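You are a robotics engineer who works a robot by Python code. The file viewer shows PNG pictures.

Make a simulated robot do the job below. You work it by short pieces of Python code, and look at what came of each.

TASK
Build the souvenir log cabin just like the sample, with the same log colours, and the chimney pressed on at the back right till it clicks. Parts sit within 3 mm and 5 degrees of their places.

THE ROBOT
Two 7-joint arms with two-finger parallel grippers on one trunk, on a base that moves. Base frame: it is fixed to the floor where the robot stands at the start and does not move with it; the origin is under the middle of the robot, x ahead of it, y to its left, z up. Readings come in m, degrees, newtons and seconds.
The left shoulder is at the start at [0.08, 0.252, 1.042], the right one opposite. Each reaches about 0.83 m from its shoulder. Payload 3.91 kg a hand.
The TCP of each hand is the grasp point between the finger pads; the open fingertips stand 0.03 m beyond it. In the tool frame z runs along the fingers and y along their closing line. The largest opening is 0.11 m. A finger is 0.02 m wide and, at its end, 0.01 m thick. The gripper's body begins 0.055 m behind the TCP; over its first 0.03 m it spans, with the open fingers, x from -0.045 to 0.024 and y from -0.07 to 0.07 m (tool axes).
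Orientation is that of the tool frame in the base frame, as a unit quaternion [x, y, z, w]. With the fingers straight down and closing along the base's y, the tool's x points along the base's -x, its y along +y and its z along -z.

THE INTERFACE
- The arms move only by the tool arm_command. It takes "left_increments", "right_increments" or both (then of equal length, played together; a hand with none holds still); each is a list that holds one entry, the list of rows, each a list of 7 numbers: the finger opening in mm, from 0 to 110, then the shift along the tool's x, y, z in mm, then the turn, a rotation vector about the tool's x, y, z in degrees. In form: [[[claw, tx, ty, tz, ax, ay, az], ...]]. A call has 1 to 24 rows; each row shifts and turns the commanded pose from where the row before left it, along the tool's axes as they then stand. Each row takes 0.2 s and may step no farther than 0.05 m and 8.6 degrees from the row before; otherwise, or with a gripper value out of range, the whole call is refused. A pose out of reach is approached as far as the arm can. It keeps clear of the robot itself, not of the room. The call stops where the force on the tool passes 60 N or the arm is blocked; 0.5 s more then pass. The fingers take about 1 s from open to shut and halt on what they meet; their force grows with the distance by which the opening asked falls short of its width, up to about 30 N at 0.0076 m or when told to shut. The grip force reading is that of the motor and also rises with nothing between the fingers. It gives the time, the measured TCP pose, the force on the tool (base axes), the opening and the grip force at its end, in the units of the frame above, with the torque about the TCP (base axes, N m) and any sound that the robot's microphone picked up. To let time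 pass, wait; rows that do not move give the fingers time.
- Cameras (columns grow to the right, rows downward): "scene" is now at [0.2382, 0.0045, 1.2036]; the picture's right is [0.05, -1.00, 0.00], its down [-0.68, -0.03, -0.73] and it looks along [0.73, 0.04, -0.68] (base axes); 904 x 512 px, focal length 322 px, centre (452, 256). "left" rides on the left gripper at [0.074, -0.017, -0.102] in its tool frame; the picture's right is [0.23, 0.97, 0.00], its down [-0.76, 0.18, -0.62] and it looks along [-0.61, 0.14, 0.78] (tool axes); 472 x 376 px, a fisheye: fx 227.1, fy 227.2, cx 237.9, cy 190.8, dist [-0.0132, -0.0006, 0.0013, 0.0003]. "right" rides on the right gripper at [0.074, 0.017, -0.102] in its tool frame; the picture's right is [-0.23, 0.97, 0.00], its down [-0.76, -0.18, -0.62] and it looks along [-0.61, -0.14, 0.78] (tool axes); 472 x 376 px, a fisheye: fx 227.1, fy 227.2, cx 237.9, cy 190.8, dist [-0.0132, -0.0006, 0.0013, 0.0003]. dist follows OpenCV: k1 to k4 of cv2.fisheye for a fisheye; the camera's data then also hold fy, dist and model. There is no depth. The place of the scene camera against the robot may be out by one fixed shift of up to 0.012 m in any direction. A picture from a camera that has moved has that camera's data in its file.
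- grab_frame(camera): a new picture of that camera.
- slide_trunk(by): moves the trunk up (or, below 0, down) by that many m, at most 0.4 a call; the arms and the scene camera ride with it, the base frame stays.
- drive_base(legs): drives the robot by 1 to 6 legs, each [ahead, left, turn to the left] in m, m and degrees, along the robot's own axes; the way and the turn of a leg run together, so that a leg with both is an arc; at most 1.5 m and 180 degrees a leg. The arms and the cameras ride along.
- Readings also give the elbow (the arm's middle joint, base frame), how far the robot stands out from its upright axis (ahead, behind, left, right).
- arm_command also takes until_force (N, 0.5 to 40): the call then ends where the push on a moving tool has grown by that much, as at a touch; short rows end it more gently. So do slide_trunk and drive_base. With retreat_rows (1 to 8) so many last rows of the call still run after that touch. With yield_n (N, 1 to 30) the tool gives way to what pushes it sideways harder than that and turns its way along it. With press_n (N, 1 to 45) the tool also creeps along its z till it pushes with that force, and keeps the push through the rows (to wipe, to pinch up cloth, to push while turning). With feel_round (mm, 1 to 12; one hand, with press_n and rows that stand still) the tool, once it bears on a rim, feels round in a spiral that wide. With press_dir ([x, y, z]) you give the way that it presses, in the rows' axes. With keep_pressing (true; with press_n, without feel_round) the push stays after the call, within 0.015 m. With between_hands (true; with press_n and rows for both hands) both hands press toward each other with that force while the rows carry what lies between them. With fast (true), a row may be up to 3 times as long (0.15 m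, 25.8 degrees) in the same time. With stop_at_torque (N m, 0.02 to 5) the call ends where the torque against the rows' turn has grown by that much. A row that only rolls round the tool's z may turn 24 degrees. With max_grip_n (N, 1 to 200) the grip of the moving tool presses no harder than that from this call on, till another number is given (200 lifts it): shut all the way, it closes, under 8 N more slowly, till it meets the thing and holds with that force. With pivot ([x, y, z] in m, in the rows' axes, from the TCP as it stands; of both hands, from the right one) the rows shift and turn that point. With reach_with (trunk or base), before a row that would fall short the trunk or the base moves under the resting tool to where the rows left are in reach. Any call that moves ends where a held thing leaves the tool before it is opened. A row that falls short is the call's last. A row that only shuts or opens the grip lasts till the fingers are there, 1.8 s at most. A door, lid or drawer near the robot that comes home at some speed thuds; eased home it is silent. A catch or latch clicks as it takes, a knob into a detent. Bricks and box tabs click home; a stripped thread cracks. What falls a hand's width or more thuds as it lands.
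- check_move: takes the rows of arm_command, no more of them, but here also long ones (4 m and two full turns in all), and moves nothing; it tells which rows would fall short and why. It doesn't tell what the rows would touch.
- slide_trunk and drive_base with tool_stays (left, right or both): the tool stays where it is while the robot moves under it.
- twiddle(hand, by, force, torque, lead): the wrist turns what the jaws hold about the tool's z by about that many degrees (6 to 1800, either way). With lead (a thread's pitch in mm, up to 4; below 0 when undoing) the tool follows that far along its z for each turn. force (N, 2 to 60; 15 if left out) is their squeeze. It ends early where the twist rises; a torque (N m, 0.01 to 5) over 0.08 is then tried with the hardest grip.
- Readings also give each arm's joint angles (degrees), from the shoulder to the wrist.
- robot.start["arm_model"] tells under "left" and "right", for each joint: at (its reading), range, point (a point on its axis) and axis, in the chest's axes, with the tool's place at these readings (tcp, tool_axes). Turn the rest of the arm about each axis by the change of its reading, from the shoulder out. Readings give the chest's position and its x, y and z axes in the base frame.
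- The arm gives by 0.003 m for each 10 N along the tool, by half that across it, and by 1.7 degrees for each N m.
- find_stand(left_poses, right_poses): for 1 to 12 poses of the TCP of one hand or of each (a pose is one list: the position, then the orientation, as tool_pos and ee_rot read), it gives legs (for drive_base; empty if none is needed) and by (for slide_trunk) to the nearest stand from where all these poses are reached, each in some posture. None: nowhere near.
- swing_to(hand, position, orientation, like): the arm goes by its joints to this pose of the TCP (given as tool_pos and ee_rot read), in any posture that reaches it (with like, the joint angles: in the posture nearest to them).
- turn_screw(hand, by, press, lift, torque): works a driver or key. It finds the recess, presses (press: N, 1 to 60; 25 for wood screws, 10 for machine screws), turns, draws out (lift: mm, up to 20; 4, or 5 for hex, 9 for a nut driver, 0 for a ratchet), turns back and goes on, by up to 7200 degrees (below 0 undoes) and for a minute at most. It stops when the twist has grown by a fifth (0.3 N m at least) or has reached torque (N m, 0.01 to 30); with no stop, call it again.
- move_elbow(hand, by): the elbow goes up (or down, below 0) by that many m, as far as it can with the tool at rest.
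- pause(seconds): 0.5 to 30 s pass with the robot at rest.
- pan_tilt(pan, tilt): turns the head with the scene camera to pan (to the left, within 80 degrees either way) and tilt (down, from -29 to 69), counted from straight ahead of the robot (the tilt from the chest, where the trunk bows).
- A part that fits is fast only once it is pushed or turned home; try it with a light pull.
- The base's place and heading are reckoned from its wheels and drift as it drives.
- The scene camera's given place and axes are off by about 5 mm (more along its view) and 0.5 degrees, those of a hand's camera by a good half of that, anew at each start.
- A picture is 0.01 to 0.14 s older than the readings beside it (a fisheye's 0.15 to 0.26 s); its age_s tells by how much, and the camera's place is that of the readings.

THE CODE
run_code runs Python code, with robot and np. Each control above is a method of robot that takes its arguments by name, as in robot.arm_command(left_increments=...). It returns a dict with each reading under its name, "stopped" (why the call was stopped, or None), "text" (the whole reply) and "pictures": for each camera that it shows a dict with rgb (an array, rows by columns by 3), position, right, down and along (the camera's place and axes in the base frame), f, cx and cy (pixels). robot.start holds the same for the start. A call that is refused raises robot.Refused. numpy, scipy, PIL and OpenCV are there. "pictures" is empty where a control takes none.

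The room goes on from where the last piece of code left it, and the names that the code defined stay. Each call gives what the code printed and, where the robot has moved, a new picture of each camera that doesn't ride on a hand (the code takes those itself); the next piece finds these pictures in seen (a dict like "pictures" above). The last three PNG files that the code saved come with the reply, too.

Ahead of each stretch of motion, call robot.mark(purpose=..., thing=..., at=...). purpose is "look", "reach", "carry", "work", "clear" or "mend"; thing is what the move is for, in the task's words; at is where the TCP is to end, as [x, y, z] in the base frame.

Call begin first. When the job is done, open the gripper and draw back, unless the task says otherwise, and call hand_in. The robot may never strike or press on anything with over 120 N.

Request:
begin()

```text
The code runs in /workdir/runs/start0.
time_s: 0.0
left_tool_pos: [0.4385, 0.2371, 1.0228]
left_ee_rot: [-0.001, 1.0, 0.001, 0.0]
left_ft_force: [-0.4, 0.1, -1.0]
left_moment: [0.01, 0.0, 0.04]
left_gripper_width: 0.1101
left_finger_force: 0.1
left_joint angles: [-9.7, 131.2, 63.3, 114.5, -59.1, 88.2, -121.9]
left_elbow: [0.2566, 0.484, 1.2075]
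right_tool_pos: [0.2935, -0.0635, 1.0235]
right_ee_rot: [0.001, 1.0, -0.001, 0.0]
right_ft_force: [0.9, 0.1, -0.3]
right_moment: [-0.02, -0.01, -0.01]
right_gripper_width: 0.1099
right_finger_force: 0.1
right_joint angles: [125.5, 14.5, -55.5, 128.7, -64.8, 115.2, -59.5]
right_elbow: [0.4084, -0.3102, 1.0726]
trunk travel left (down, up): [-0.304, 0.211]
robot x, y, heading: [0.0019, -0.0018, -0.0]
stands out: [0.49, 0.315, 0.56, 0.388]
chest position: [0.0626, 0.0013, 1.0531]
chest axes: [[0.8346, 0.0, -0.5508], [0.0, 1.0, 0.0], [0.5508, 0.0, 0.8346]]
head pan, tilt: [2.8, 43.1]
at 0 s; pictures: scene
```

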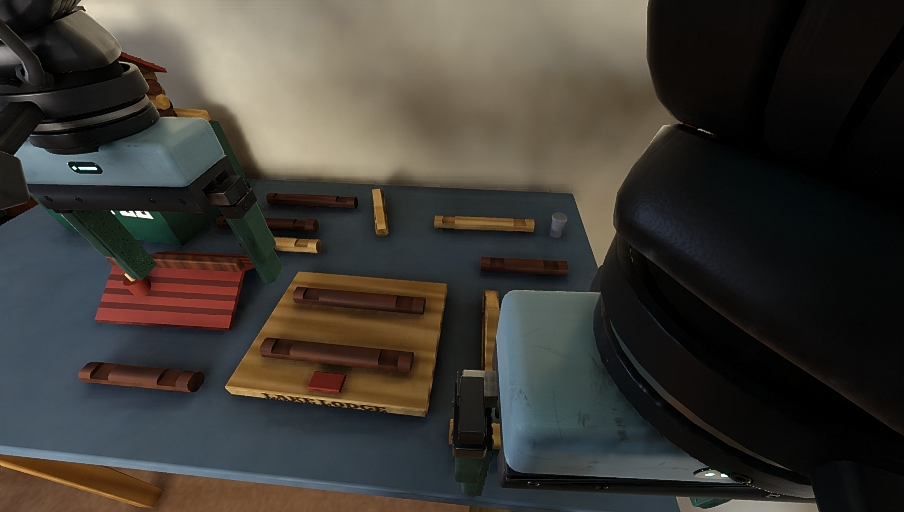

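```python
from PIL import Image
import cv2, json
print(robot.start.keys())
print(robot.start['text'])
print(robot.start['arm_model'])
def save(p,name,scale=1,crop=None):
    im=Image.fromarray(p['rgb'] if isinstance(p,dict) else p)
    if crop: im=im.crop(crop)
    if scale!=1: im=im.resize((int(im.width*scale),int(im.height*scale)),Image.LANCZOS)
    im.save(name)
P={}
for c in ['scene','left','right']:
    r=robot.grab_frame(camera=c)
    p=r['pictures'][c]; P[c+'0']=p
    print(c,{k:v for k,v in p.items() if k!='rgb'})
    save(p,c+'.png',2)
```

```text
dict_keys(['stopped', 'text', 'time_s', 'left_tool_pos', 'left_ee_rot', 'left_ft_force', 'left_moment', 'left_gripper_width', 'left_finger_force', 'left_joint angles', 'left_elbow', 'right_tool_pos', 'right_ee_rot', 'right_ft_force', 'right_moment', 'right_gripper_width', 'right_finger_force', 'right_joint angles', 'right_elbow', 'trunk travel left (down, up)', 'robot x, y, heading', 'stands out', 'chest position', 'chest axes', 'head pan, tilt', 'pictures', 'arm_model'])
time_s: 0.0
left_tool_pos: [0.4385, 0.2371, 1.0228]
left_ee_rot: [-0.001, 1.0, 0.001, 0.0]
left_ft_force: [-0.4, 0.1, -1.0]
left_moment: [0.01, 0.0, 0.04]
left_gripper_width: 0.1101
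left_finger_force: 0.1
left_joint angles: [-9.7, 131.2, 63.3, 114.5, -59.1, 88.2, -121.9]
left_elbow: [0.2566, 0.484, 1.2075]
right_tool_pos: [0.2935, -0.0635, 1.0235]
right_ee_rot: [0.001, 1.0, -0.001, 0.0]
right_ft_force: [0.9, 0.1, -0.3]
right_moment: [-0.02, -0.01, -0.01]
right_gripper_width: 0.1099
right_finger_force: 0.1
right_joint angles: [125.5, 14.5, -55.5, 128.7, -64.8, 115.2, -59.5]
right_elbow: [0.4084, -0.3102, 1.0726]
trunk travel left (down, up): [-0.304, 0.211]
robot x, y, heading: [0.0019, -0.0018, -0.0]
stands out: [0.49, 0.315, 0.56, 0.388]
chest position: [0.0626, 0.0013, 1.0531]
chest axes: [[0.8346, 0.0, -0.5508], [0.0, 1.0, 0.0], [0.5508, 0.0, 0.8346]]
head pan, tilt: [2.8, 43.1]
{'left': {'at': [-9.72, 131.21, 63.34, 114.46, -59.09, 88.15, -121.94], 'range': [[-66.0, 170.0], [-23.0, 147.0], [-147.0, 147.0], [2.0, 144.0], [-164.0, 164.0], [-115.0, 115.0], [-172.0, 172.0]], 'point': [[0.02, 0.182, 0.0], [0.02, 0.252, 0.0], [0.0311, 0.3271, 0.0648], [0.0737, 0.4847, 0.2337], [0.1288, 0.4146, 0.2848], [0.2249, 0.2376, 0.3403], [0.2552, 0.2376, 0.2944]], 'axis': [[0.0, -1.0, 0.0], [0.9857, 0.0, -0.1688], [-0.1112, -0.7523, -0.6494], [0.8239, 0.2956, -0.4835], [-0.4598, 0.8474, -0.2655], [0.7074, 0.5302, 0.4673], [-0.5513, 0.0003, 0.8343]], 'slides': [False, False, False, False, False, False, False], 'tcp': [0.3296, 0.2375, 0.1818], 'tool_axes': [[-0.8343, -0.0014, -0.5513], [-0.001, 1.0, -0.001], [0.5513, -0.0003, -0.8343]]}, 'right': {'at': [125.52, 14.5, -55.49, 128.7, -64.78, 115.16, -59.47], 'range': [[-66.0, 170.0], [-23.0, 147.0], [-147.0, 147.0], [2.0, 144.0], [-164.0, 164.0], [-115.0, 115.0], [-172.0, 172.0]], 'point': [[0.02, -0.182, 0.0], [0.02, -0.252, 0.0], [0.0987, -0.277, 0.0562], [0.2774, -0.3114, 0.2046], [0.232, -0.2257, 0.2387], [0.1028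, -0.0629, 0.2599], [0.1332, -0.0629, 0.214]], 'axis': [[0.0, -1.0, 0.0], [0.5809, 0.0, -0.8139], [0.788, -0.2504, 0.5624], [-0.5942, -0.5485, 0.5883], [-0.6185, 0.7792, 0.1017], [-0.7184, -0.5082, -0.4751], [0.5512, 0.0008, -0.8344]], 'slides': [False, False, False, False, False, False, False], 'tcp': [0.2076, -0.0628, 0.1014], 'tool_axes': [[-0.8344, -0.0002, -0.5512], [-0.0006, 1.0, 0.0006], [0.5512, 0.0008, -0.8344]]}}
scene {'position': array([0.2382, 0.0045, 1.2036]), 'right': array([ 0.048 , -0.9988,  0.    ]), 'down': array([-0.6831, -0.0328, -0.7296]), 'along': array([ 0.7288,  0.035 , -0.6839]), 'f': 322.4, 'cx': 452.0, 'cy': 256.0, 'age_s': 0.035}
left {'position': array([0.3656, 0.2206, 1.1253]), 'right': array([-2.280e-01,  9.736e-01, -2.000e-04]), 'down': array([0.7613, 0.1784, 0.6233]), 'along': array([ 0.607 ,  0.1419, -0.7819]), 'f': 227.1, 'cx': 237.9, 'cy': 190.8, 'fy': 227.2, 'dist': array([-0.0132, -0.0006,  0.0013,  0.0003]), 'model': 'fisheye', 'age_s': 0.193}
right {'position': array([ 0.218 , -0.045 ,  1.1258]), 'right': array([0.2274, 0.9738, 0.0012]), 'down': array([ 0.7609, -0.1785,  0.6238]), 'along': array([ 0.6077, -0.1409, -0.7816]), 'f': 227.1, 'cx': 237.9, 'cy': 190.8, 'fy': 227.2, 'dist': array([-0.0132, -0.0006,  0.0013,  0.0003]), 'model': 'fisheye', 'age_s': 0.162}
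at 0 s; pictures: scene.png, left.png, right.png
```

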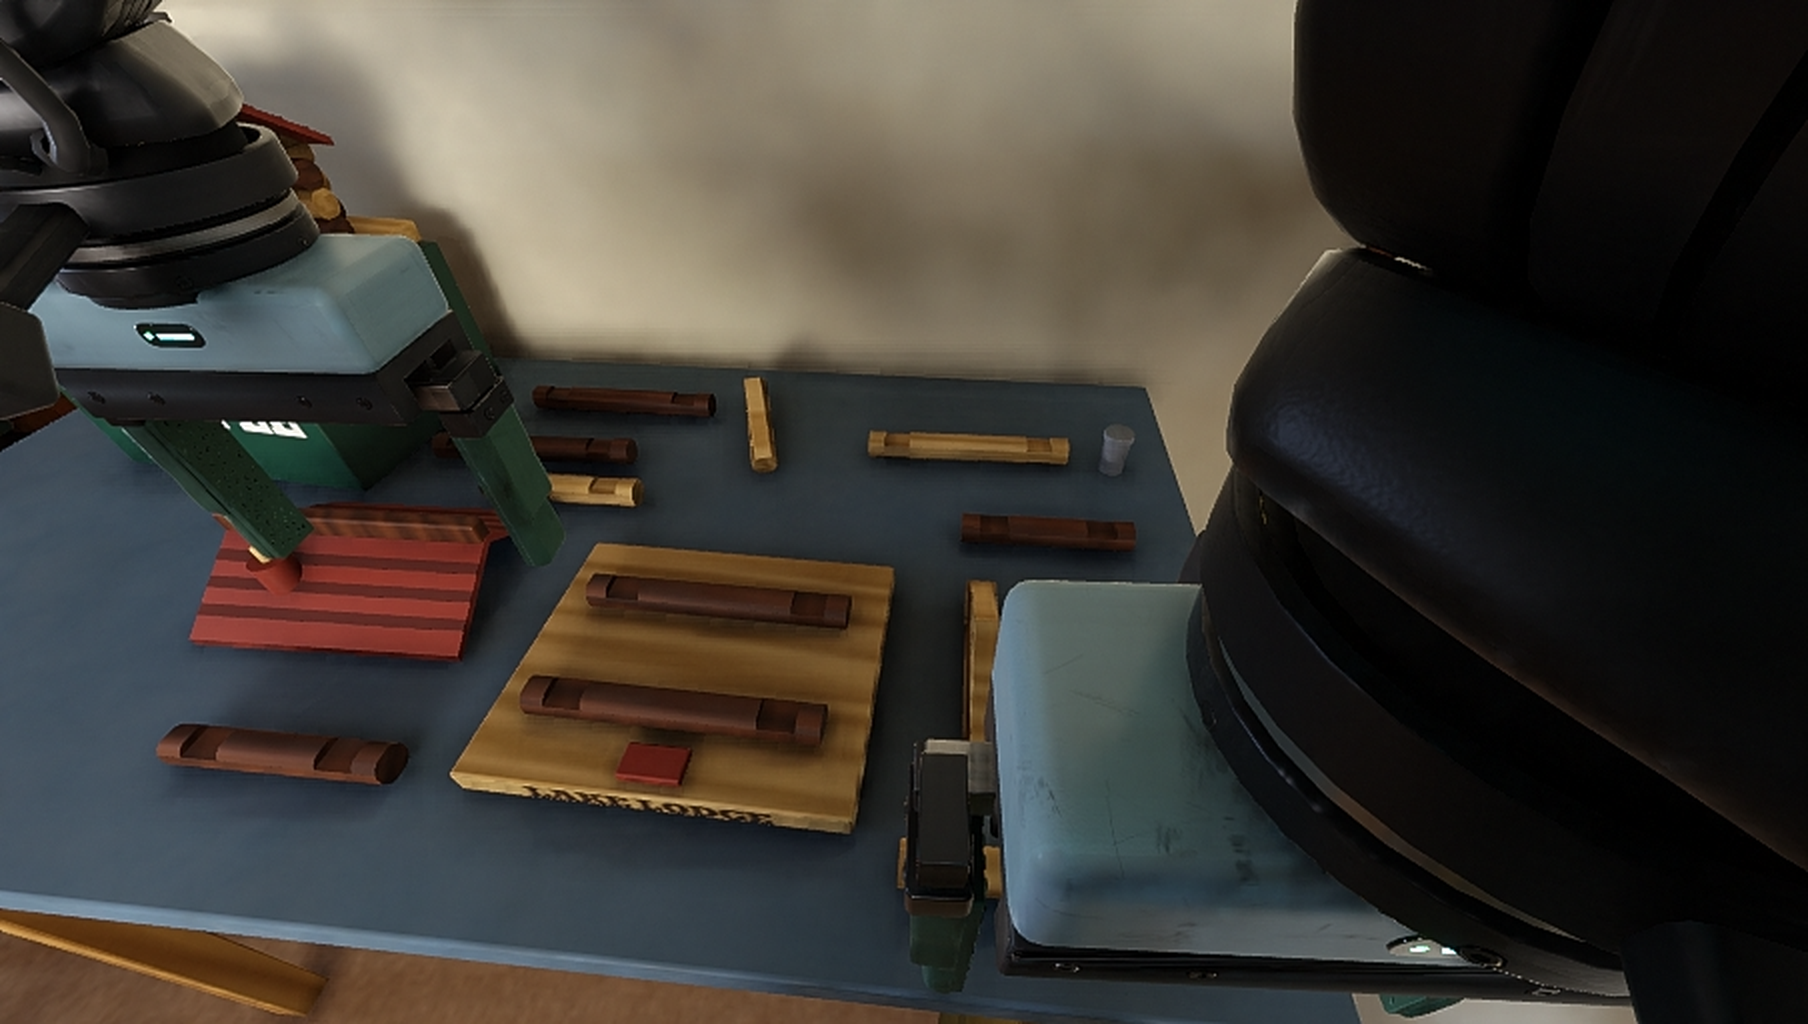

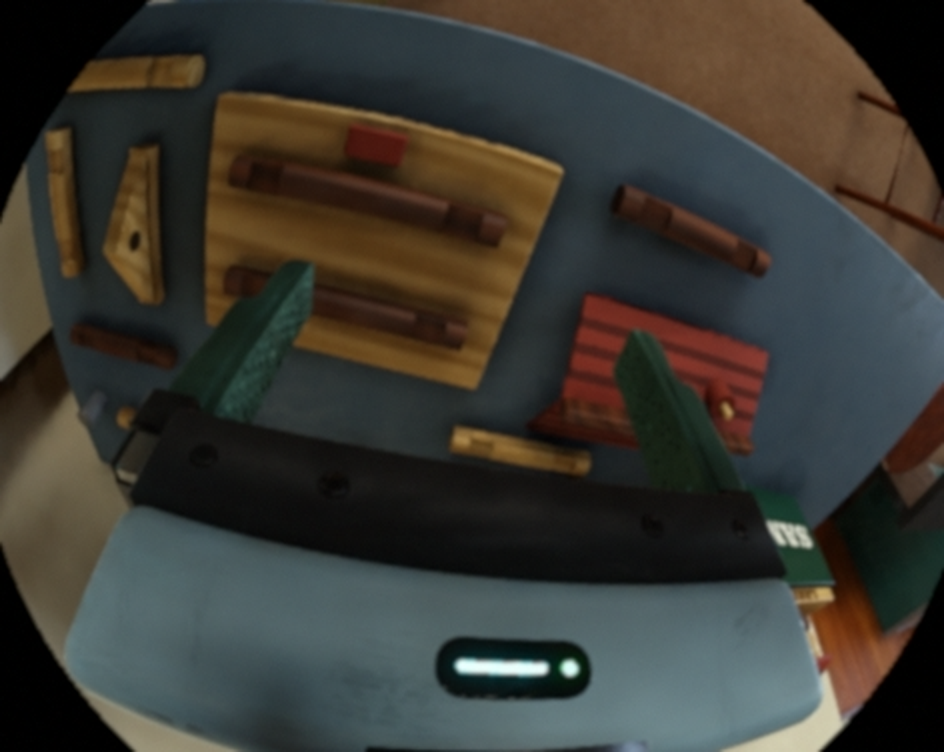

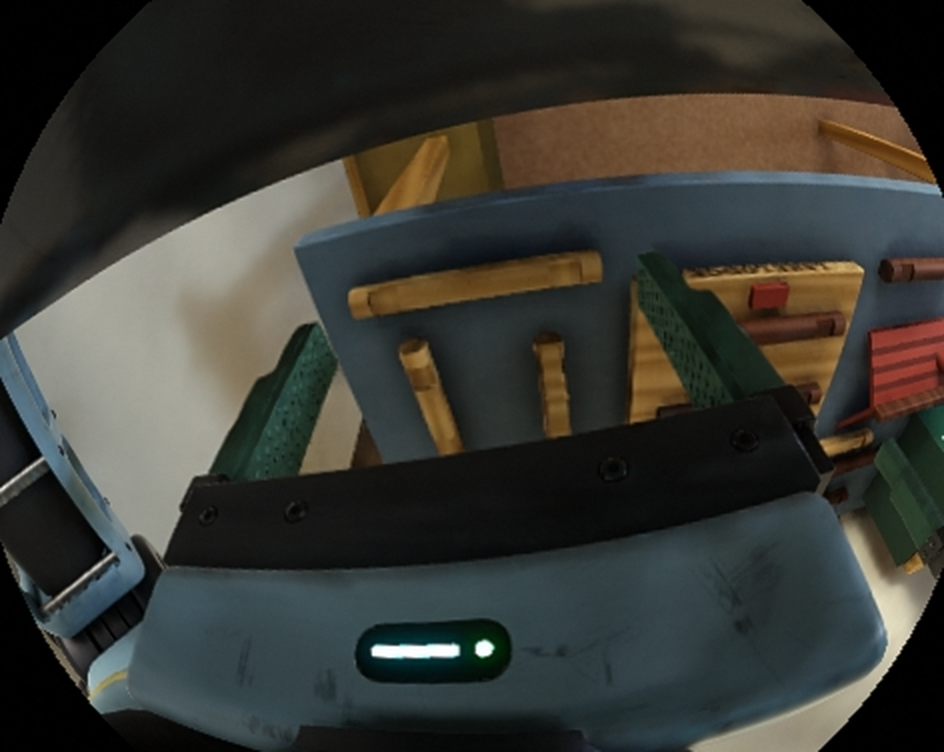

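```python
from scipy.spatial.transform import Rotation as Rot
def ray(p,u,v):
    if p.get('model')=='fisheye':
        K=np.array([[p['f'],0,p['cx']],[0,p['fy'],p['cy']],[0,0,1.]])
        xy=cv2.fisheye.undistortPoints(np.array([[[u,v]]],float),K,np.array(p['dist'],float).reshape(4,1))[0,0]
    else:
        xy=np.array([(u-p['cx'])/p['f'],(v-p['cy'])/p['f']])
    d=np.array(p['right'])*xy[0]+np.array(p['down'])*xy[1]+np.array(p['along'])
    return np.array(p['position']),d/np.linalg.norm(d)
def proj(p,X):
    X=np.atleast_2d(np.array(X,float))-np.array(p['position'])
    c=np.stack([X@np.array(p['right']),X@np.array(p['down']),X@np.array(p['along'])],1)
    if p.get('model')=='fisheye':
        r=np.hypot(c[:,0],c[:,1]); th=np.arctan2(r,c[:,2]); k=p['dist']
        td=th*(1+k[0]*th**2+k[1]*th**4+k[2]*th**6+k[3]*th**8)
        s=td/np.maximum(r,1e-12)
        return np.stack([p['cx']+p['f']*c[:,0]*s,p['cy']+p['fy']*c[:,1]*s],1)
    return np.stack([p['cx']+p['f']*c[:,0]/c[:,2],p['cy']+p['f']*c[:,1]/c[:,2]],1)
def onz(p,u,v,z):
    o,d=ray(p,u,v); return o+d*(z-o[2])/d[2]
def tri(obs):
    A=np.zeros((3,3));b=np.zeros(3); R=[]
    for p,u,v in obs:
        o,d=ray(p,u,v); M=np.eye(3)-np.outer(d,d); A+=M;b+=M@o; R.append((o,M))
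    X=np.linalg.solve(A,b)
    return X,[round(float(np.linalg.norm(M@(X-o)))*1000,1) for o,M in R]
np.set_printoptions(precision=4,suppress=True,linewidth=160)
S,L,R_=P['scene0'],P['left0'],P['right0']
print(tri([(S,451/2,771/2),(L,563/2,170/2),(R_,864/2,268/2)]))
print(tri([(S,853/2,821/2),(L,219/2,96/2)]))
print(tri([(S,597/2,544/2),(L,476/2,388/2)]))
print(tri([(S,894/2,567/2),(L,207/2,322/2)]))
print('roof',tri([(S,461/2,657/2),(L,587/2,294/2),(R_,871/2,332/2)]))
print('roof',tri([(S,190/2,639/2),(L,769/2,351/2)]))
print('peg',tri([(S,258/2,553/2),(L,728/2,412/2)]))
```

```text
(array([0.4094, 0.2943, 0.8142]), [3.3, 4.3, 2.4])
(array([0.394 , 0.0406, 0.8091]), [4.0, 4.0])
(array([0.6057, 0.2788, 0.8169]), [5.0, 5.0])
(array([0.5903, 0.0289, 0.816 ]), [3.2, 3.2])
roof (array([0.5018, 0.347 , 0.8015]), [5.6, 5.4, 2.7])
roof (array([0.5191, 0.5859, 0.7776]), [3.4, 3.4])
peg (array([0.5599, 0.5152, 0.8425]), [6.1, 6.1])
at 0 s; pictures: none, as the robot has not moved
```

```python
from scipy.spatial.transform import Slerp
ST={'r':robot.start}
def upd(r):
    ST['r']=r; return r
def pose(h,r=None):
    r=r or ST['r']
    return np.array(r[h+'_tool_pos'],float),Rot.from_quat(r[h+'_ee_rot'])
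DOWN=Rot.from_quat([0,1,0,0])
def yawR(deg): return Rot.from_euler('z',deg,degrees=True)*DOWN
CLAW={'left':110.,'right':110.}
def rows_from(p0,R0,seq):
    rows=[];p,R=p0,R0
    for (q,Q,c) in seq:
        t=R.inv().apply(q-p)*1000; a=(R.inv()*Q).as_rotvec(degrees=True)
        rows.append([float(c),*map(float,t),*map(float,a)]); p,R=q,Q
    return rows
def smooth_path(p0,R0,c0,wps,vmax=0.045,wmax=8.0,blend=0.04,n=None,nmin=2):
    """wps: list of (pos,Rot,claw). Rounded corners, eased timing."""
    pts=[np.array(p0,float)]+[np.array(w[0],float) for w in wps]
    Rs=[R0]+[w[1] for w in wps]; cs=[c0]+[w[2] for w in wps]
    cost=[max(np.linalg.norm(pts[i+1]-pts[i])/vmax,np.degrees((Rs[i].inv()*Rs[i+1]).magnitude())/wmax,1e-3) for i in range(len(wps))]
    s=np.concatenate([[0],np.cumsum(cost)]); T=s[-1]
    sl=Slerp(s,Rot.concatenate(Rs)); pts=np.array(pts)
    def lin(u): return np.array([np.interp(u,s,pts[:,k]) for k in range(3)])
    def at(u):
        for i in range(1,len(s)-1):
            b=min(blend/vmax,cost[i-1]/2,cost[i]/2)
            if abs(u-s[i])<b:
                t=(u-s[i]+b)/(2*b)
                return (1-t)**2*lin(s[i]-b)+2*t*(1-t)*pts[i]+t*t*lin(s[i]+b)
        return lin(u)
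    if n is None: n=max(nmin,int(np.ceil(T+1.4)))
    w=np.ones(n)
    if n>=3: w[0]=0.5; w[-1]=0.35
    if n>=5: w[-2]=0.75
    us=np.cumsum(w)/w.sum()*T; us[-1]=T
    return [(at(u),sl(min(u,T)),float(np.interp(u,s,cs))) for u in us]
def plan(h,wps,**k):
    p,R=pose(h); seq=smooth_path(p,R,CLAW[h],wps,**k)
    return rows_from(p,R,seq)
def brief(r,hs=('left','right')):
    print('t',r['time_s'],'stopped',r['stopped'])
    for h in hs:
        p,R=pose(h,r)
        e=(R*DOWN.inv()).as_euler('ZYX',degrees=True)
        print(' ',h,p,'ypr',e.round(1),'F',r[h+'_ft_force'],'M',r[h+'_moment'],'w',r[h+'_gripper_width'],'gf',r[h+'_finger_force'],'q',r[h+'_joint angles'],'elb',r[h+'_elbow'])
    known=('time_s','left_','right_','trunk travel','robot x','stands out','chest','head pan')
    for l in r['text'].split('\n'):
        if not l.startswith(known): print('  |',l)
def go(h,wps,kw={},**k):
    rows=plan(h,wps,**k)
    assert len(rows)<=24,len(rows)
    r=upd(robot.arm_command(**{h+'_increments':[rows]},**kw)); CLAW[h]=rows[-1][0]; brief(r,(h,)); return r
def plan2(wl,wr,**k):
    n=max(len(plan('left',wl,**k)),len(plan('right',wr,**k)))
    return plan('left',wl,n=n,**k),plan('right',wr,n=n,**k)
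def go2(wl,wr,kw={},**k):
    a,b=plan2(wl,wr,**k)
    r=upd(robot.arm_command(left_increments=[a],right_increments=[b],**kw)); CLAW['left']=a[-1][0];CLAW['right']=b[-1][0]; brief(r); return r
def grab(c,key=None):
    r=robot.grab_frame(camera=c); p=r['pictures'][c]
    if key: P[key]=p
    return p
for nm,uv in dict(box=(181,244),dark_short=(141,375),tab_fr=(680,505),tab_br=(572,194),tab_fl=(0,447),chim=(556,235)).items(): print(nm,onz(S,*uv,0.795))
a,b=plan2([([0.33,0.43,1.02],yawR(0),110)],[([0.33,-0.30,1.02],yawR(0),110)])
print(len(a)); print(robot.check_move(left_increments=[a],right_increments=[b])['text'])
```

```text
box [0.6823 0.5494 0.795 ]
dark_short [0.4227 0.4273 0.795 ]
tab_fr [ 0.3152 -0.2237  0.795 ]
tab_br [ 0.8982 -0.2439  0.795 ]
tab_fl [0.3322 0.5228 0.795 ]
chim [ 0.7447 -0.1785  0.795 ]
7
every row is in reach
at 0 s; pictures: scene
```

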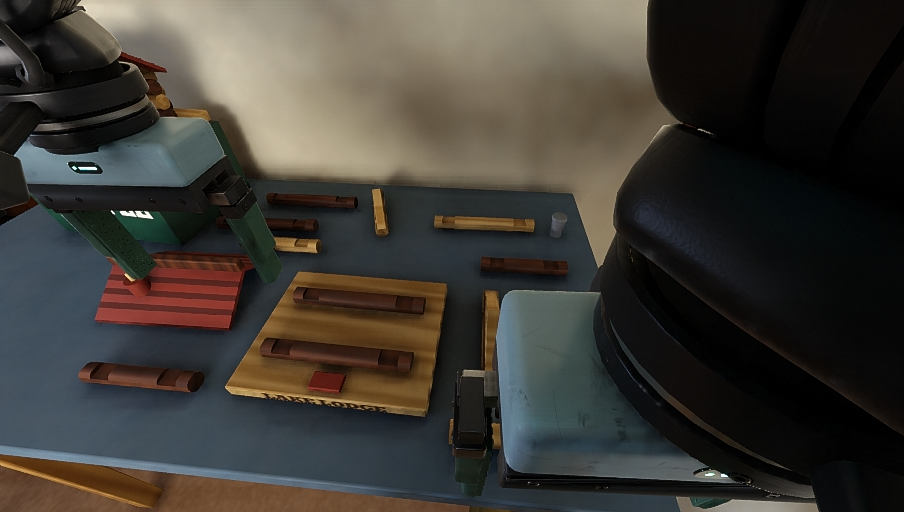

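```python
robot.mark(purpose='look',thing='sample cabin and loose parts',at=[0.34,0.43,1.02])
r=go2([([0.34,0.43,1.02],yawR(0),110)],[([0.34,-0.28,1.02],yawR(0),110)])
S1=grab('scene','scene1'); L1=grab('left','left1'); R1=grab('right','right1')
save(S1,'scene.png',2); save(L1,'left.png',2); save(R1,'right.png',2)
```

```text
t 0.8 stopped stopped in row 2 (right hand): the arm was blocked (forearm on something outside); the commanded pose is now the measured one
  left [0.435  0.2446 1.0233] ypr [0.1 0.  0. ] F [-0.3, -0.1, 0.0] M [-0.01, 0.0, -0.01] w 0.1101 gf 0.0 q [-9.2, 130.0, 62.8, 115.1, -59.3, 88.5, -122.4] elb [0.2478, 0.4906, 1.2082]
  right [ 0.2921 -0.0676  1.0236] ypr [-0.1 -0.1 -0.2] F [0.2, -0.4, 0.0] M [-0.06, -0.02, 0.03] w 0.1099 gf 0.0 q [126.0, 16.2, -56.0, 129.5, -64.2, 114.3, -60.3] elb [0.4058, -0.3221, 1.0746]
  | left joints allow a turn about the tool's z of: [50.0, -310.0]
  | right joints allow a turn about the tool's z of: [60.0, -60.0]
  | the right forearm leant on something, up to 30 N
  | stops so far: 1
  | stopped in row 2 (right hand): the arm was blocked (forearm on something outside); the commanded pose is now the measured one
at 1 s; pictures: scene, scene.png, left.png, right.png
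```

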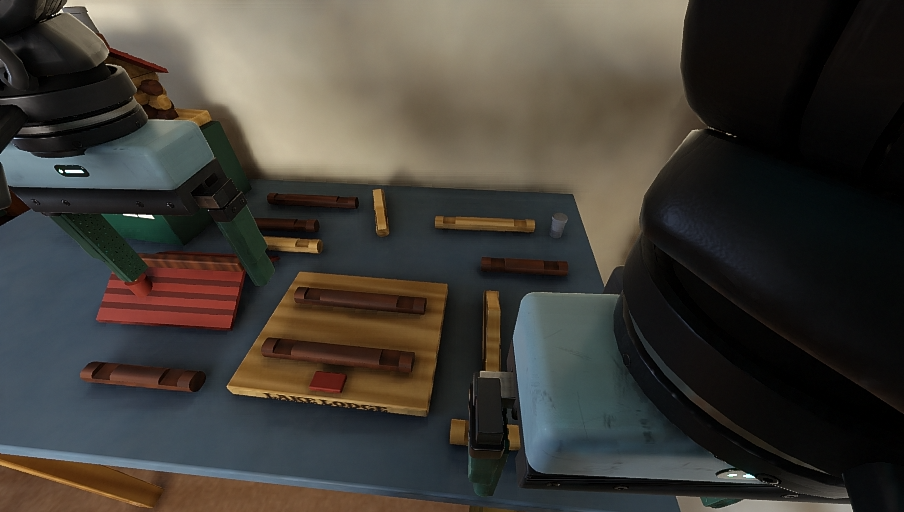

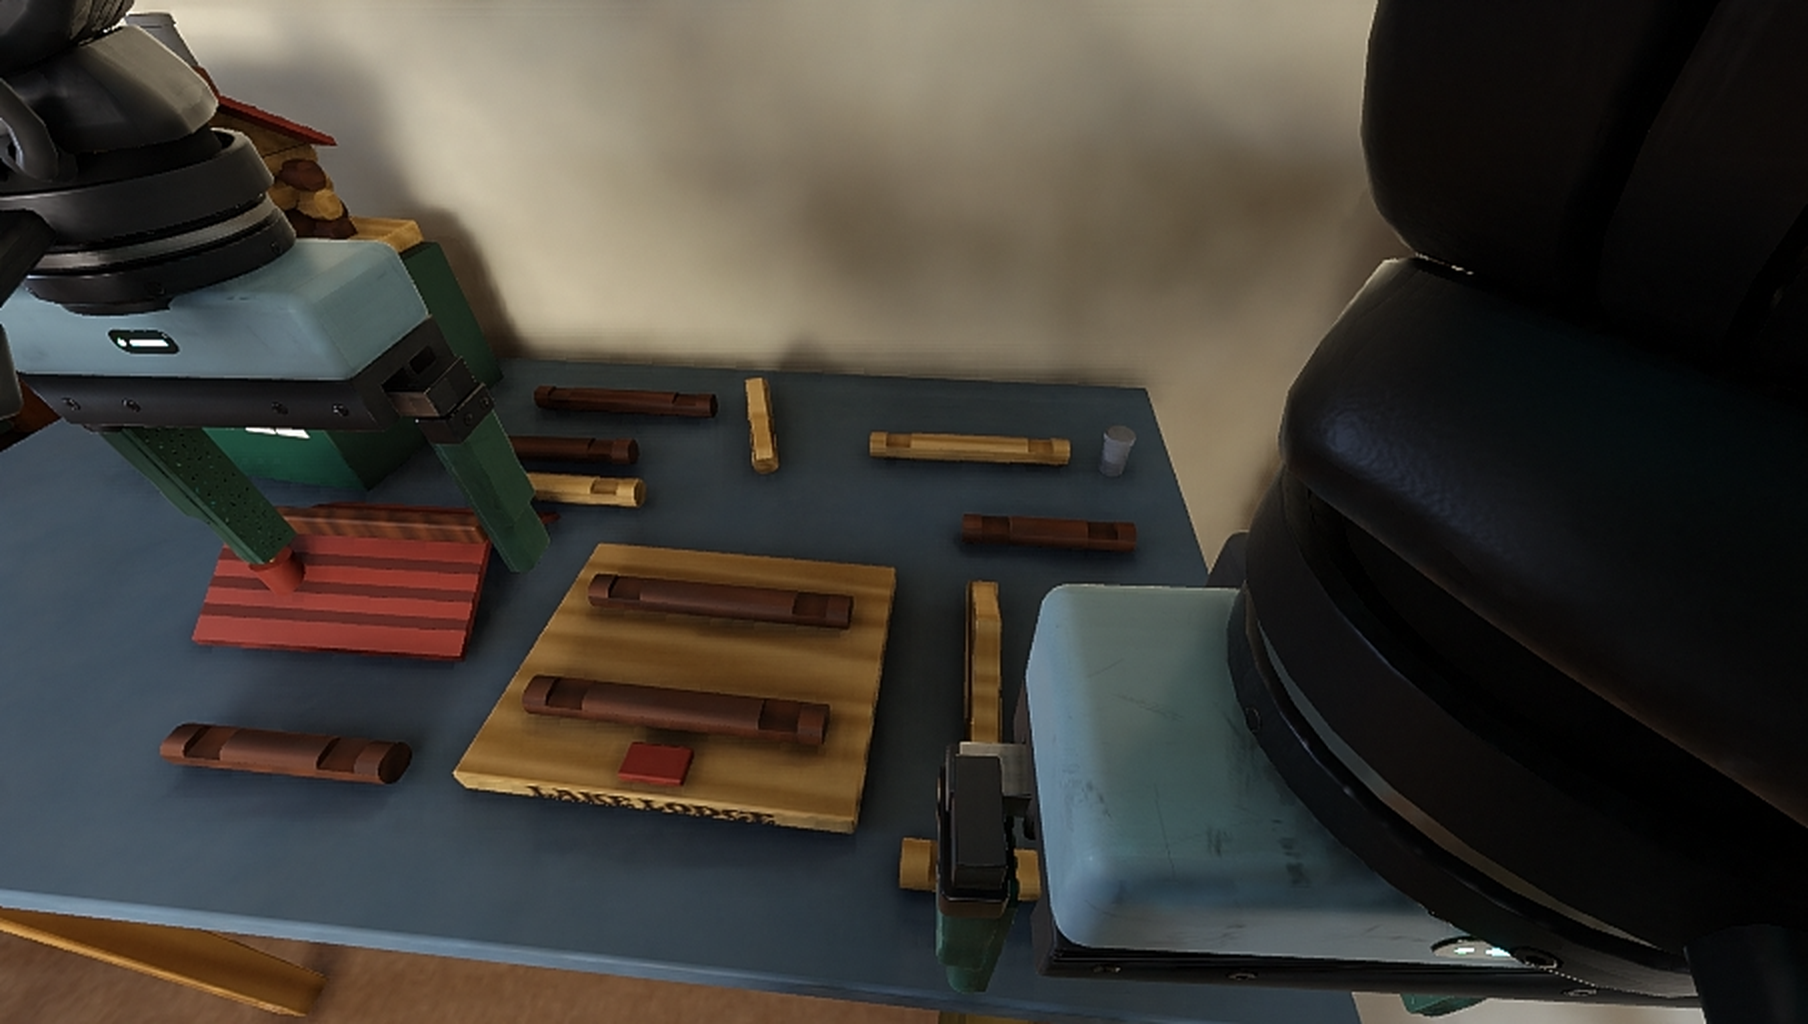

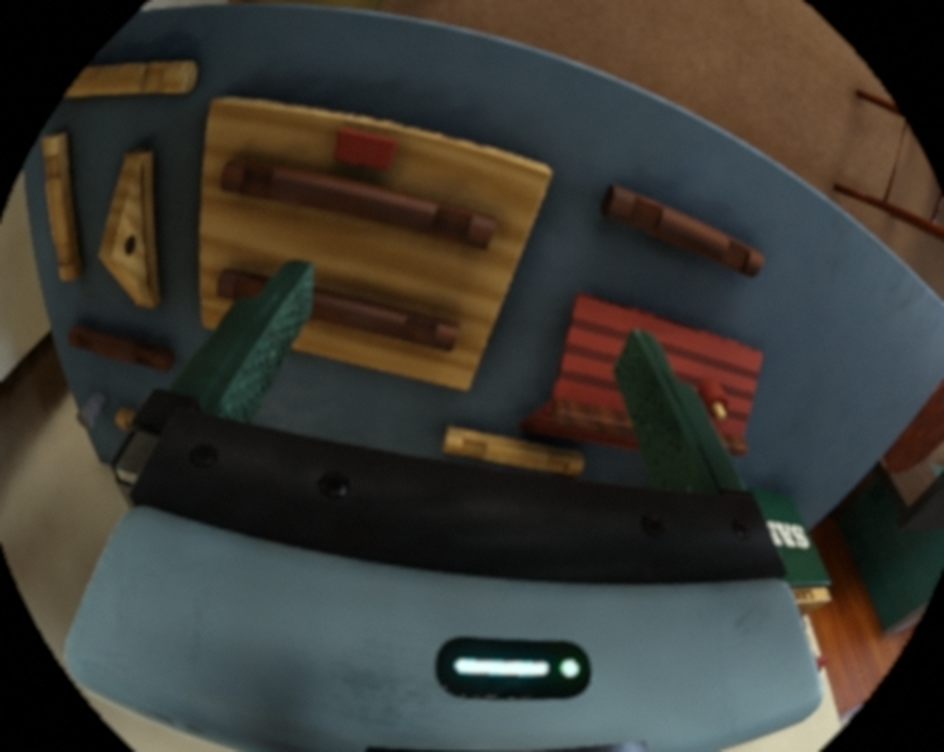

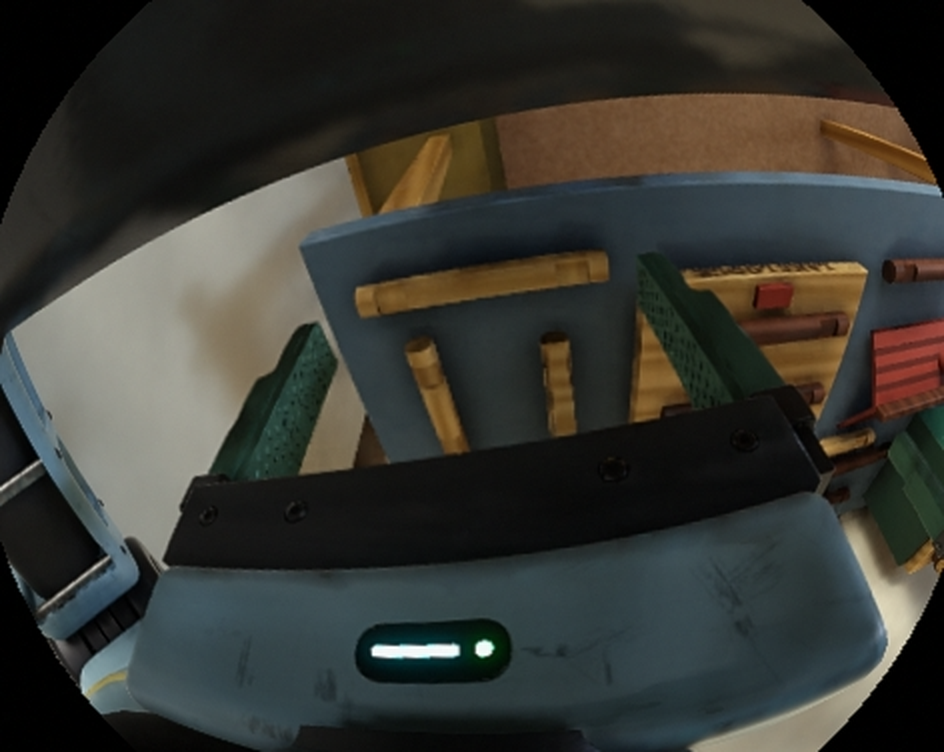

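```python
print(ST['r']['text'])
for uv in [(347,157),(361,215)]: print('floor/wall',onz(R1,uv[0]/2,uv[1]/2,0.0))
for uv in [(355,467),(362,430)]: print('floor/wall2',onz(R1,uv[0]/2,uv[1]/2,0.0))
print('table corner',onz(R1,301/2,246/2,0.795),onz(R1,392/2,460/2,0.795))
save(R1,'right.png',4,crop=(60,50,300,260))
```

```text
time_s: 0.8
left_tool_pos: [0.435, 0.2446, 1.0233]
left_ee_rot: [-0.001, 1.0, 0.0, 0.0]
left_ft_force: [-0.3, -0.1, 0.0]
left_moment: [-0.01, 0.0, -0.01]
left_gripper_width: 0.1101
left_finger_force: 0.0
left_joint angles: [-9.2, 130.0, 62.8, 115.1, -59.3, 88.5, -122.4]
left_elbow: [0.2478, 0.4906, 1.2082]
right_tool_pos: [0.2921, -0.0676, 1.0236]
right_ee_rot: [0.001, 1.0, -0.002, 0.001]
right_ft_force: [0.2, -0.4, 0.0]
right_moment: [-0.06, -0.02, 0.03]
right_gripper_width: 0.1099
right_finger_force: 0.0
right_joint angles: [126.0, 16.2, -56.0, 129.5, -64.2, 114.3, -60.3]
right_elbow: [0.4058, -0.3221, 1.0746]
left joints allow a turn about the tool's z of: [50.0, -310.0]
right joints allow a turn about the tool's z of: [60.0, -60.0]
the right forearm leant on something, up to 30 N
trunk travel left (down, up): [-0.305, 0.21]
robot x, y, heading: [0.0018, -0.0017, -0.0]
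stands out: [0.486, 0.315, 0.566, 0.396]
chest position: [0.0627, 0.0018, 1.0538]
chest axes: [[0.8354, -0.0007, -0.5496], [0.0, 1.0, -0.0013], [0.5496, 0.0011, 0.8354]]
head pan, tilt: [2.8, 43.1]
stops so far: 1
stopped in row 2 (right hand): the arm was blocked (forearm on something outside); the commanded pose is now the measured one
floor/wall [ 0.3282 -0.4045  0.    ]
floor/wall [ 0.4886 -0.4195 -0.    ]
floor/wall2 [ 1.4034 -0.8104  0.    ]
floor/wall2 [ 1.2179 -0.7001  0.    ]
table corner [ 0.3072 -0.216   0.795 ] [ 0.5626 -0.226   0.795 ]
at 1 s; pictures: right.png
```

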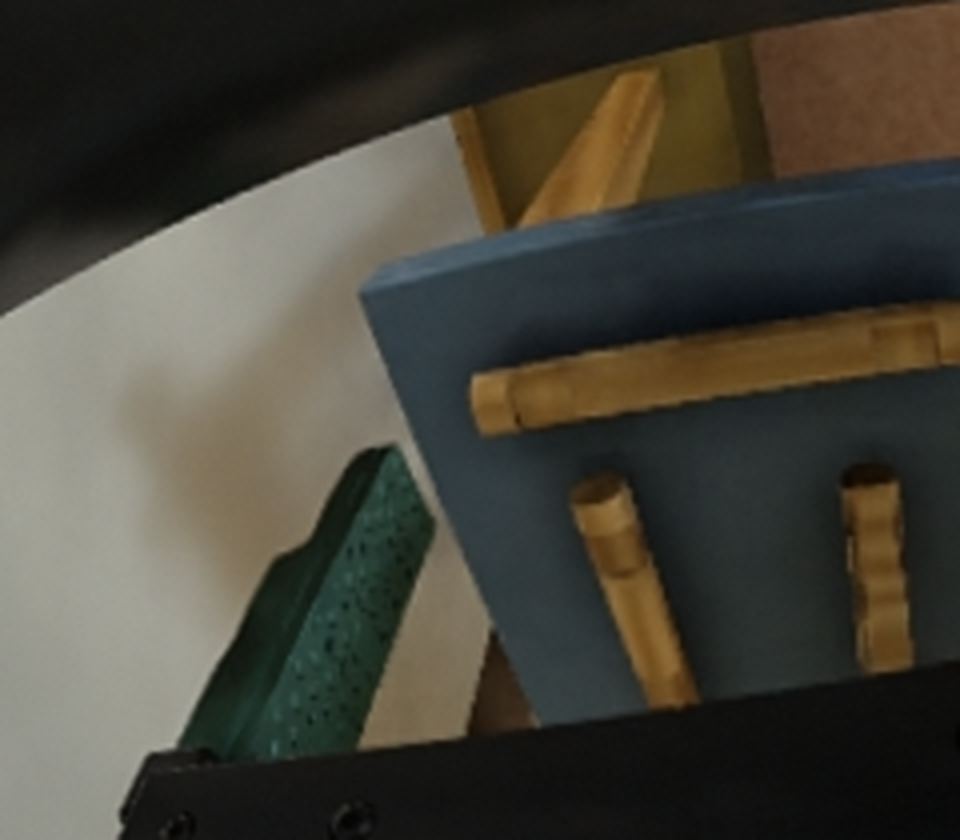

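```python
for uv in [(858,94),(836,190),(760,5),(600,5),(400,3),(940,240)]: print(uv,onz(L1,uv[0]/2,uv[1]/2,0.0))
print('table leg L',onz(S1,320/2,1000/2,0.0),onz(R1,822/2,127/2,0.0),'leg R',onz(R1,440/2,137/2,0.0))
for uv in [(940,110),(800,97),(500,125)]: print(uv,onz(R1,uv[0]/2,uv[1]/2,0.0))
def qd(yaw): return list(yawR(yaw).as_quat())
for h,pts in [('left',[[0.83,0.33,0.82]+qd(-90),[0.55,0.16,0.9]+qd(-90)]),('left',[[0.83,0.33,0.82]+qd(90),[0.55,0.16,0.9]+qd(90)]),('right',[[0.76,-0.04,0.82]+qd(90),[0.745,-0.18,0.83]+qd(0),[0.37,-0.09,0.82]+qd(90),[0.55,0.16,0.9]+qd(90)])]:
    try:
        r=robot.find_stand(**{h+'_poses':pts}); print(h,r['text'])
    except Exception as e: print(e)
```

```text
(858, 94) [-0.0645  1.2691  0.    ]
(836, 190) [0.256  1.3278 0.    ]
(760, 5) [-0.1129  0.8505  0.    ]
(600, 5) [0.0947 0.4553 0.    ]
(400, 3) [0.2081 0.0129 0.    ]
(940, 240) [0.1378 2.0198 0.    ]
table leg L [0.4017 0.8954 0.    ] [0.4139 0.9138 0.    ] leg R [ 0.3453 -0.1686  0.    ]
(940, 110) [0.3022 1.5434 0.    ]
(800, 97) [0.3278 0.829  0.    ]
(500, 125) [ 0.3485 -0.0225  0.    ]
left legs: [[0.225, 0.15, 0.0], [0.0, 0.0, -15.0]]
by: 0.0
left legs: [[0.225, 0.15, 0.0], [0.0, 0.0, -15.0]]
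by: 0.0
right legs: [[0.3, 0.225, 0.0]]
by: 0.2
at 1 s; pictures: scene
```

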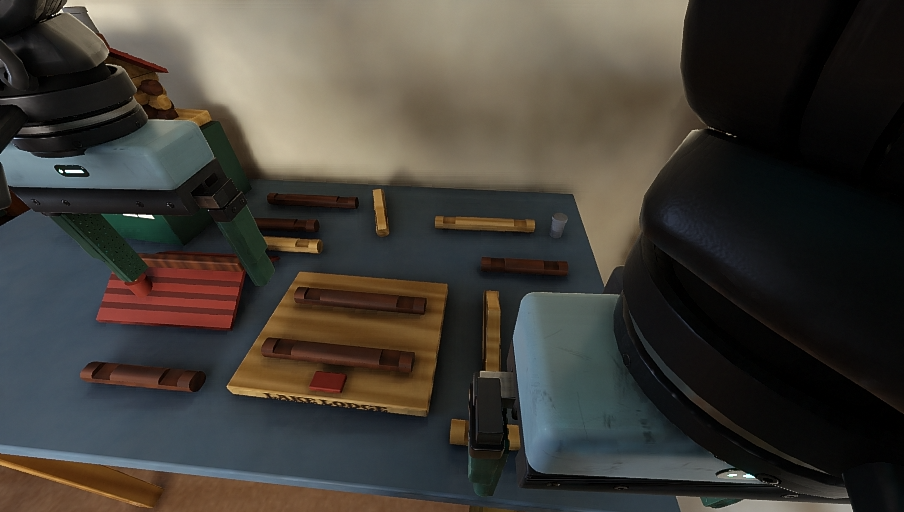

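```python
robot.mark(purpose='mend',thing='stand clear of the wall, in front of the cabin base',at=[0.292,0.212,1.024])
r=upd(robot.drive_base(legs=[[0.0,0.285,0.0]])); brief(r)
print(r['robot x, y, heading'],r['stands out'],r['chest position'])
P['scene2']=r['pictures']['scene']; L2=grab('left','left2'); R2=grab('right','right2')
save(L2,'left.png',2); save(R2,'right.png',2)
```

```text
t 4.0 stopped None
  left [0.4356 0.5275 1.0242] ypr [ 0.1 -0.   0.1] F [-0.4, -0.5, 0.2] M [0.03, 0.0, -0.02] w 0.1101 gf 0.1 q [-9.2, 130.1, 62.8, 115.2, -59.3, 88.4, -122.4] elb [0.2474, 0.7718, 1.2039]
  right [0.2938 0.214  1.0239] ypr [0. 0. 0.] F [0.2, -0.8, 1.0] M [0.05, 0.02, 0.0] w 0.1099 gf 0.0 q [126.0, 16.2, -55.9, 129.5, -64.2, 114.3, -60.3] elb [0.4052, -0.0385, 1.0769]
  | the right forearm leant on something, up to 11 N
  | stops so far: 1
[-0.0018, 0.2841, 0.1] [0.487, 0.315, 0.564, 0.398] [0.0639, 0.2828, 1.054]
Traceback (most recent call last):
  File "code7", line 5, in <module>
    P['scene2']=r['pictures']['scene']; L2=grab('left','left2'); R2=grab('right','right2')
                ~~~~~~~~~~~~~^^^^^^^^^
KeyError: 'scene'
at 4 s; pictures: scene
```

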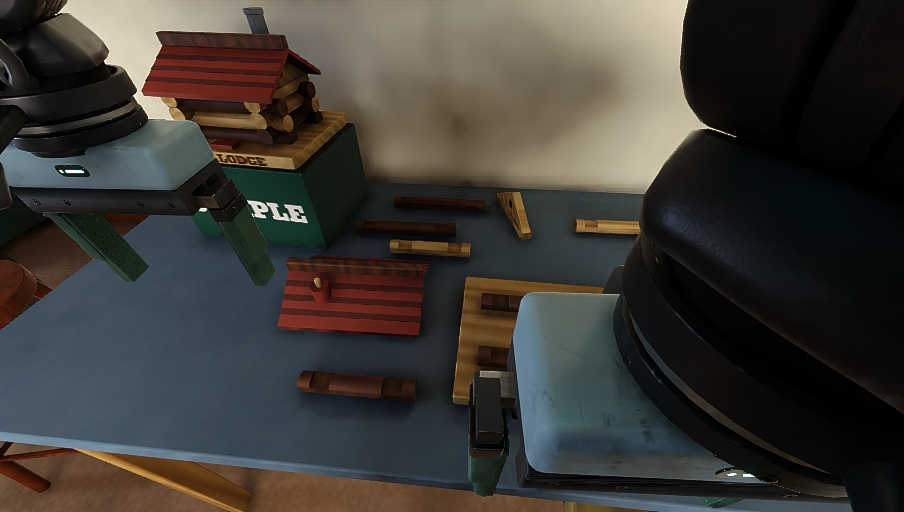

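```python
def grabavg(c,key=None,n=6):
    ps=[grab(c) for _ in range(n)]
    p=dict(ps[-1]); p['rgb']=np.mean([q['rgb'].astype(float) for q in ps],0).round().astype(np.uint8)
    if key: P[key]=p
    return p
S2=grabavg('scene','scene2'); L2=grab('left','left2'); R2=grab('right','right2')
def zoom(p,name,crop,scale,gamma=0.7,pts=None,lines=None,grid=0):
    a=p['rgb'][crop[1]:crop[3],crop[0]:crop[2]].astype(float)/255
    a=(a**gamma*255).astype(np.uint8)
    a=cv2.resize(a,None,fx=scale,fy=scale,interpolation=cv2.INTER_CUBIC)
    f=lambda q:(int(round(((q[0]-crop[0]+0.5)*scale-0.5)*16)),int(round(((q[1]-crop[1]+0.5)*scale-0.5)*16)))
    if grid:
        for u in range((crop[0]//grid+1)*grid,crop[2],grid):
            x=f((u,0))[0]//16; cv2.line(a,(x,0),(x,8),(255,255,0),1); cv2.putText(a,str(u),(x-12,20),0,0.4,(255,255,0),1)
        for v in range((crop[1]//grid+1)*grid,crop[3],grid):
            y=f((0,v))[1]//16; cv2.line(a,(0,y),(8,y),(255,255,0),1); cv2.putText(a,str(v),(10,y+4),0,0.4,(255,255,0),1)
    if pts is not None:
        for q in proj(p,pts): cv2.circle(a,f(q),40,(0,255,255),1,cv2.LINE_AA,4)
    if lines is not None:
        for ln in lines:
            q=proj(p,ln)
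            for i in range(len(q)-1): cv2.line(a,f(q[i]),f(q[i+1]),(0,255,0),1,cv2.LINE_AA,4)
    if name: Image.fromarray(a).save(name)
    return a
zoom(S2,'a.png',(130,0,370,180),6,gamma=0.6)
save(L2,'left.png',2); save(R2,'right.png',2)
```

```text
at 4 s; pictures: a.png, left.png, right.png
```

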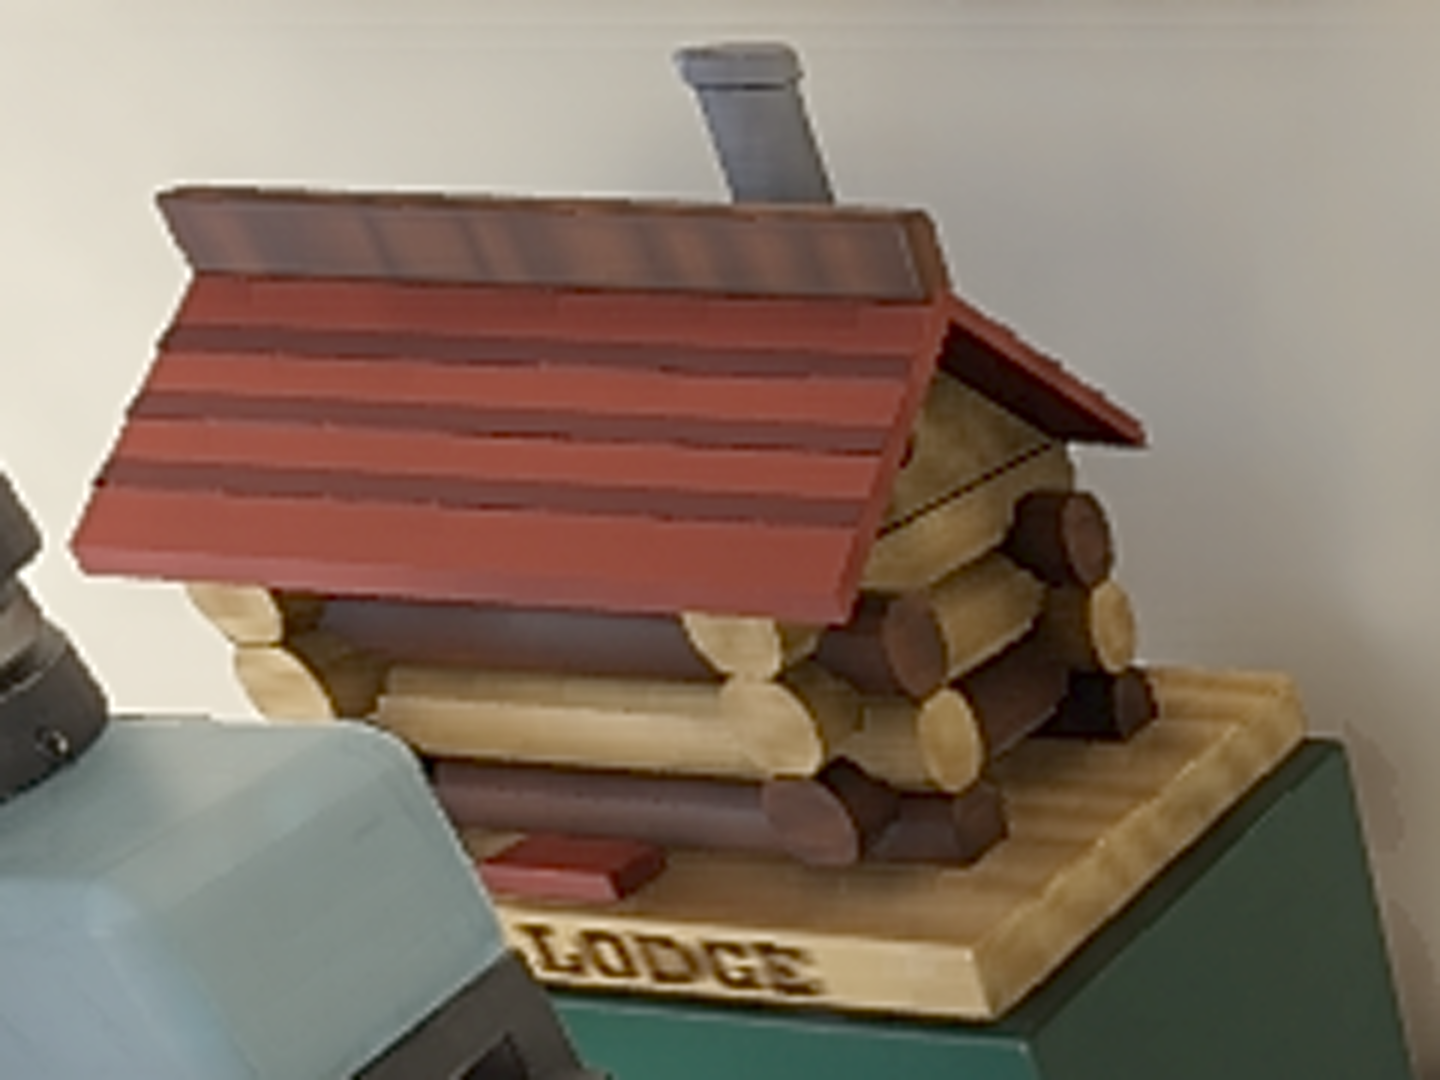

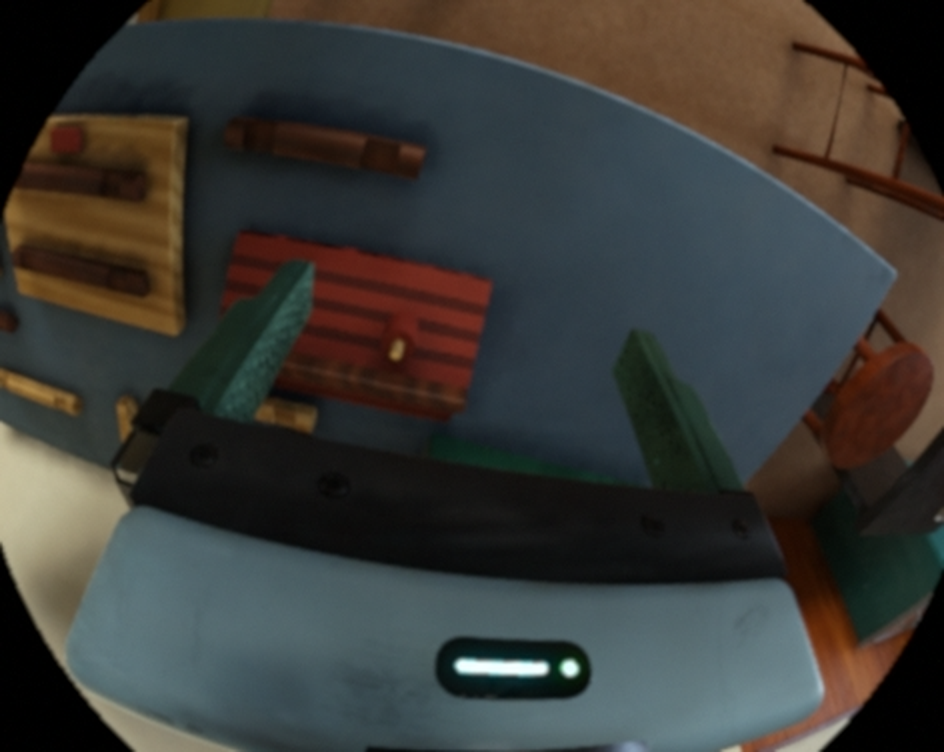

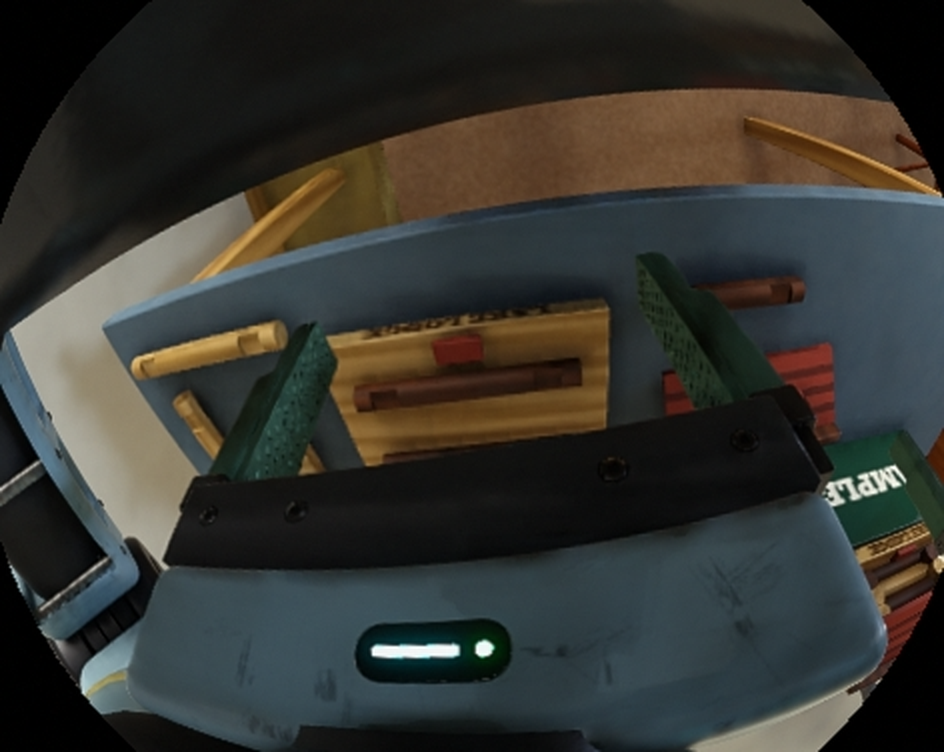

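```python
zoom(S,'a.png',(215,255,465,425),6,gamma=0.65,grid=10)
zoom(S2,'b.png',(265,175,545,415),5,gamma=0.65,grid=10)
zoom(S,'c.png',(355,175,585,290),7,gamma=0.65,grid=10);
```

```text
at 4 s; pictures: a.png, b.png, c.png
```

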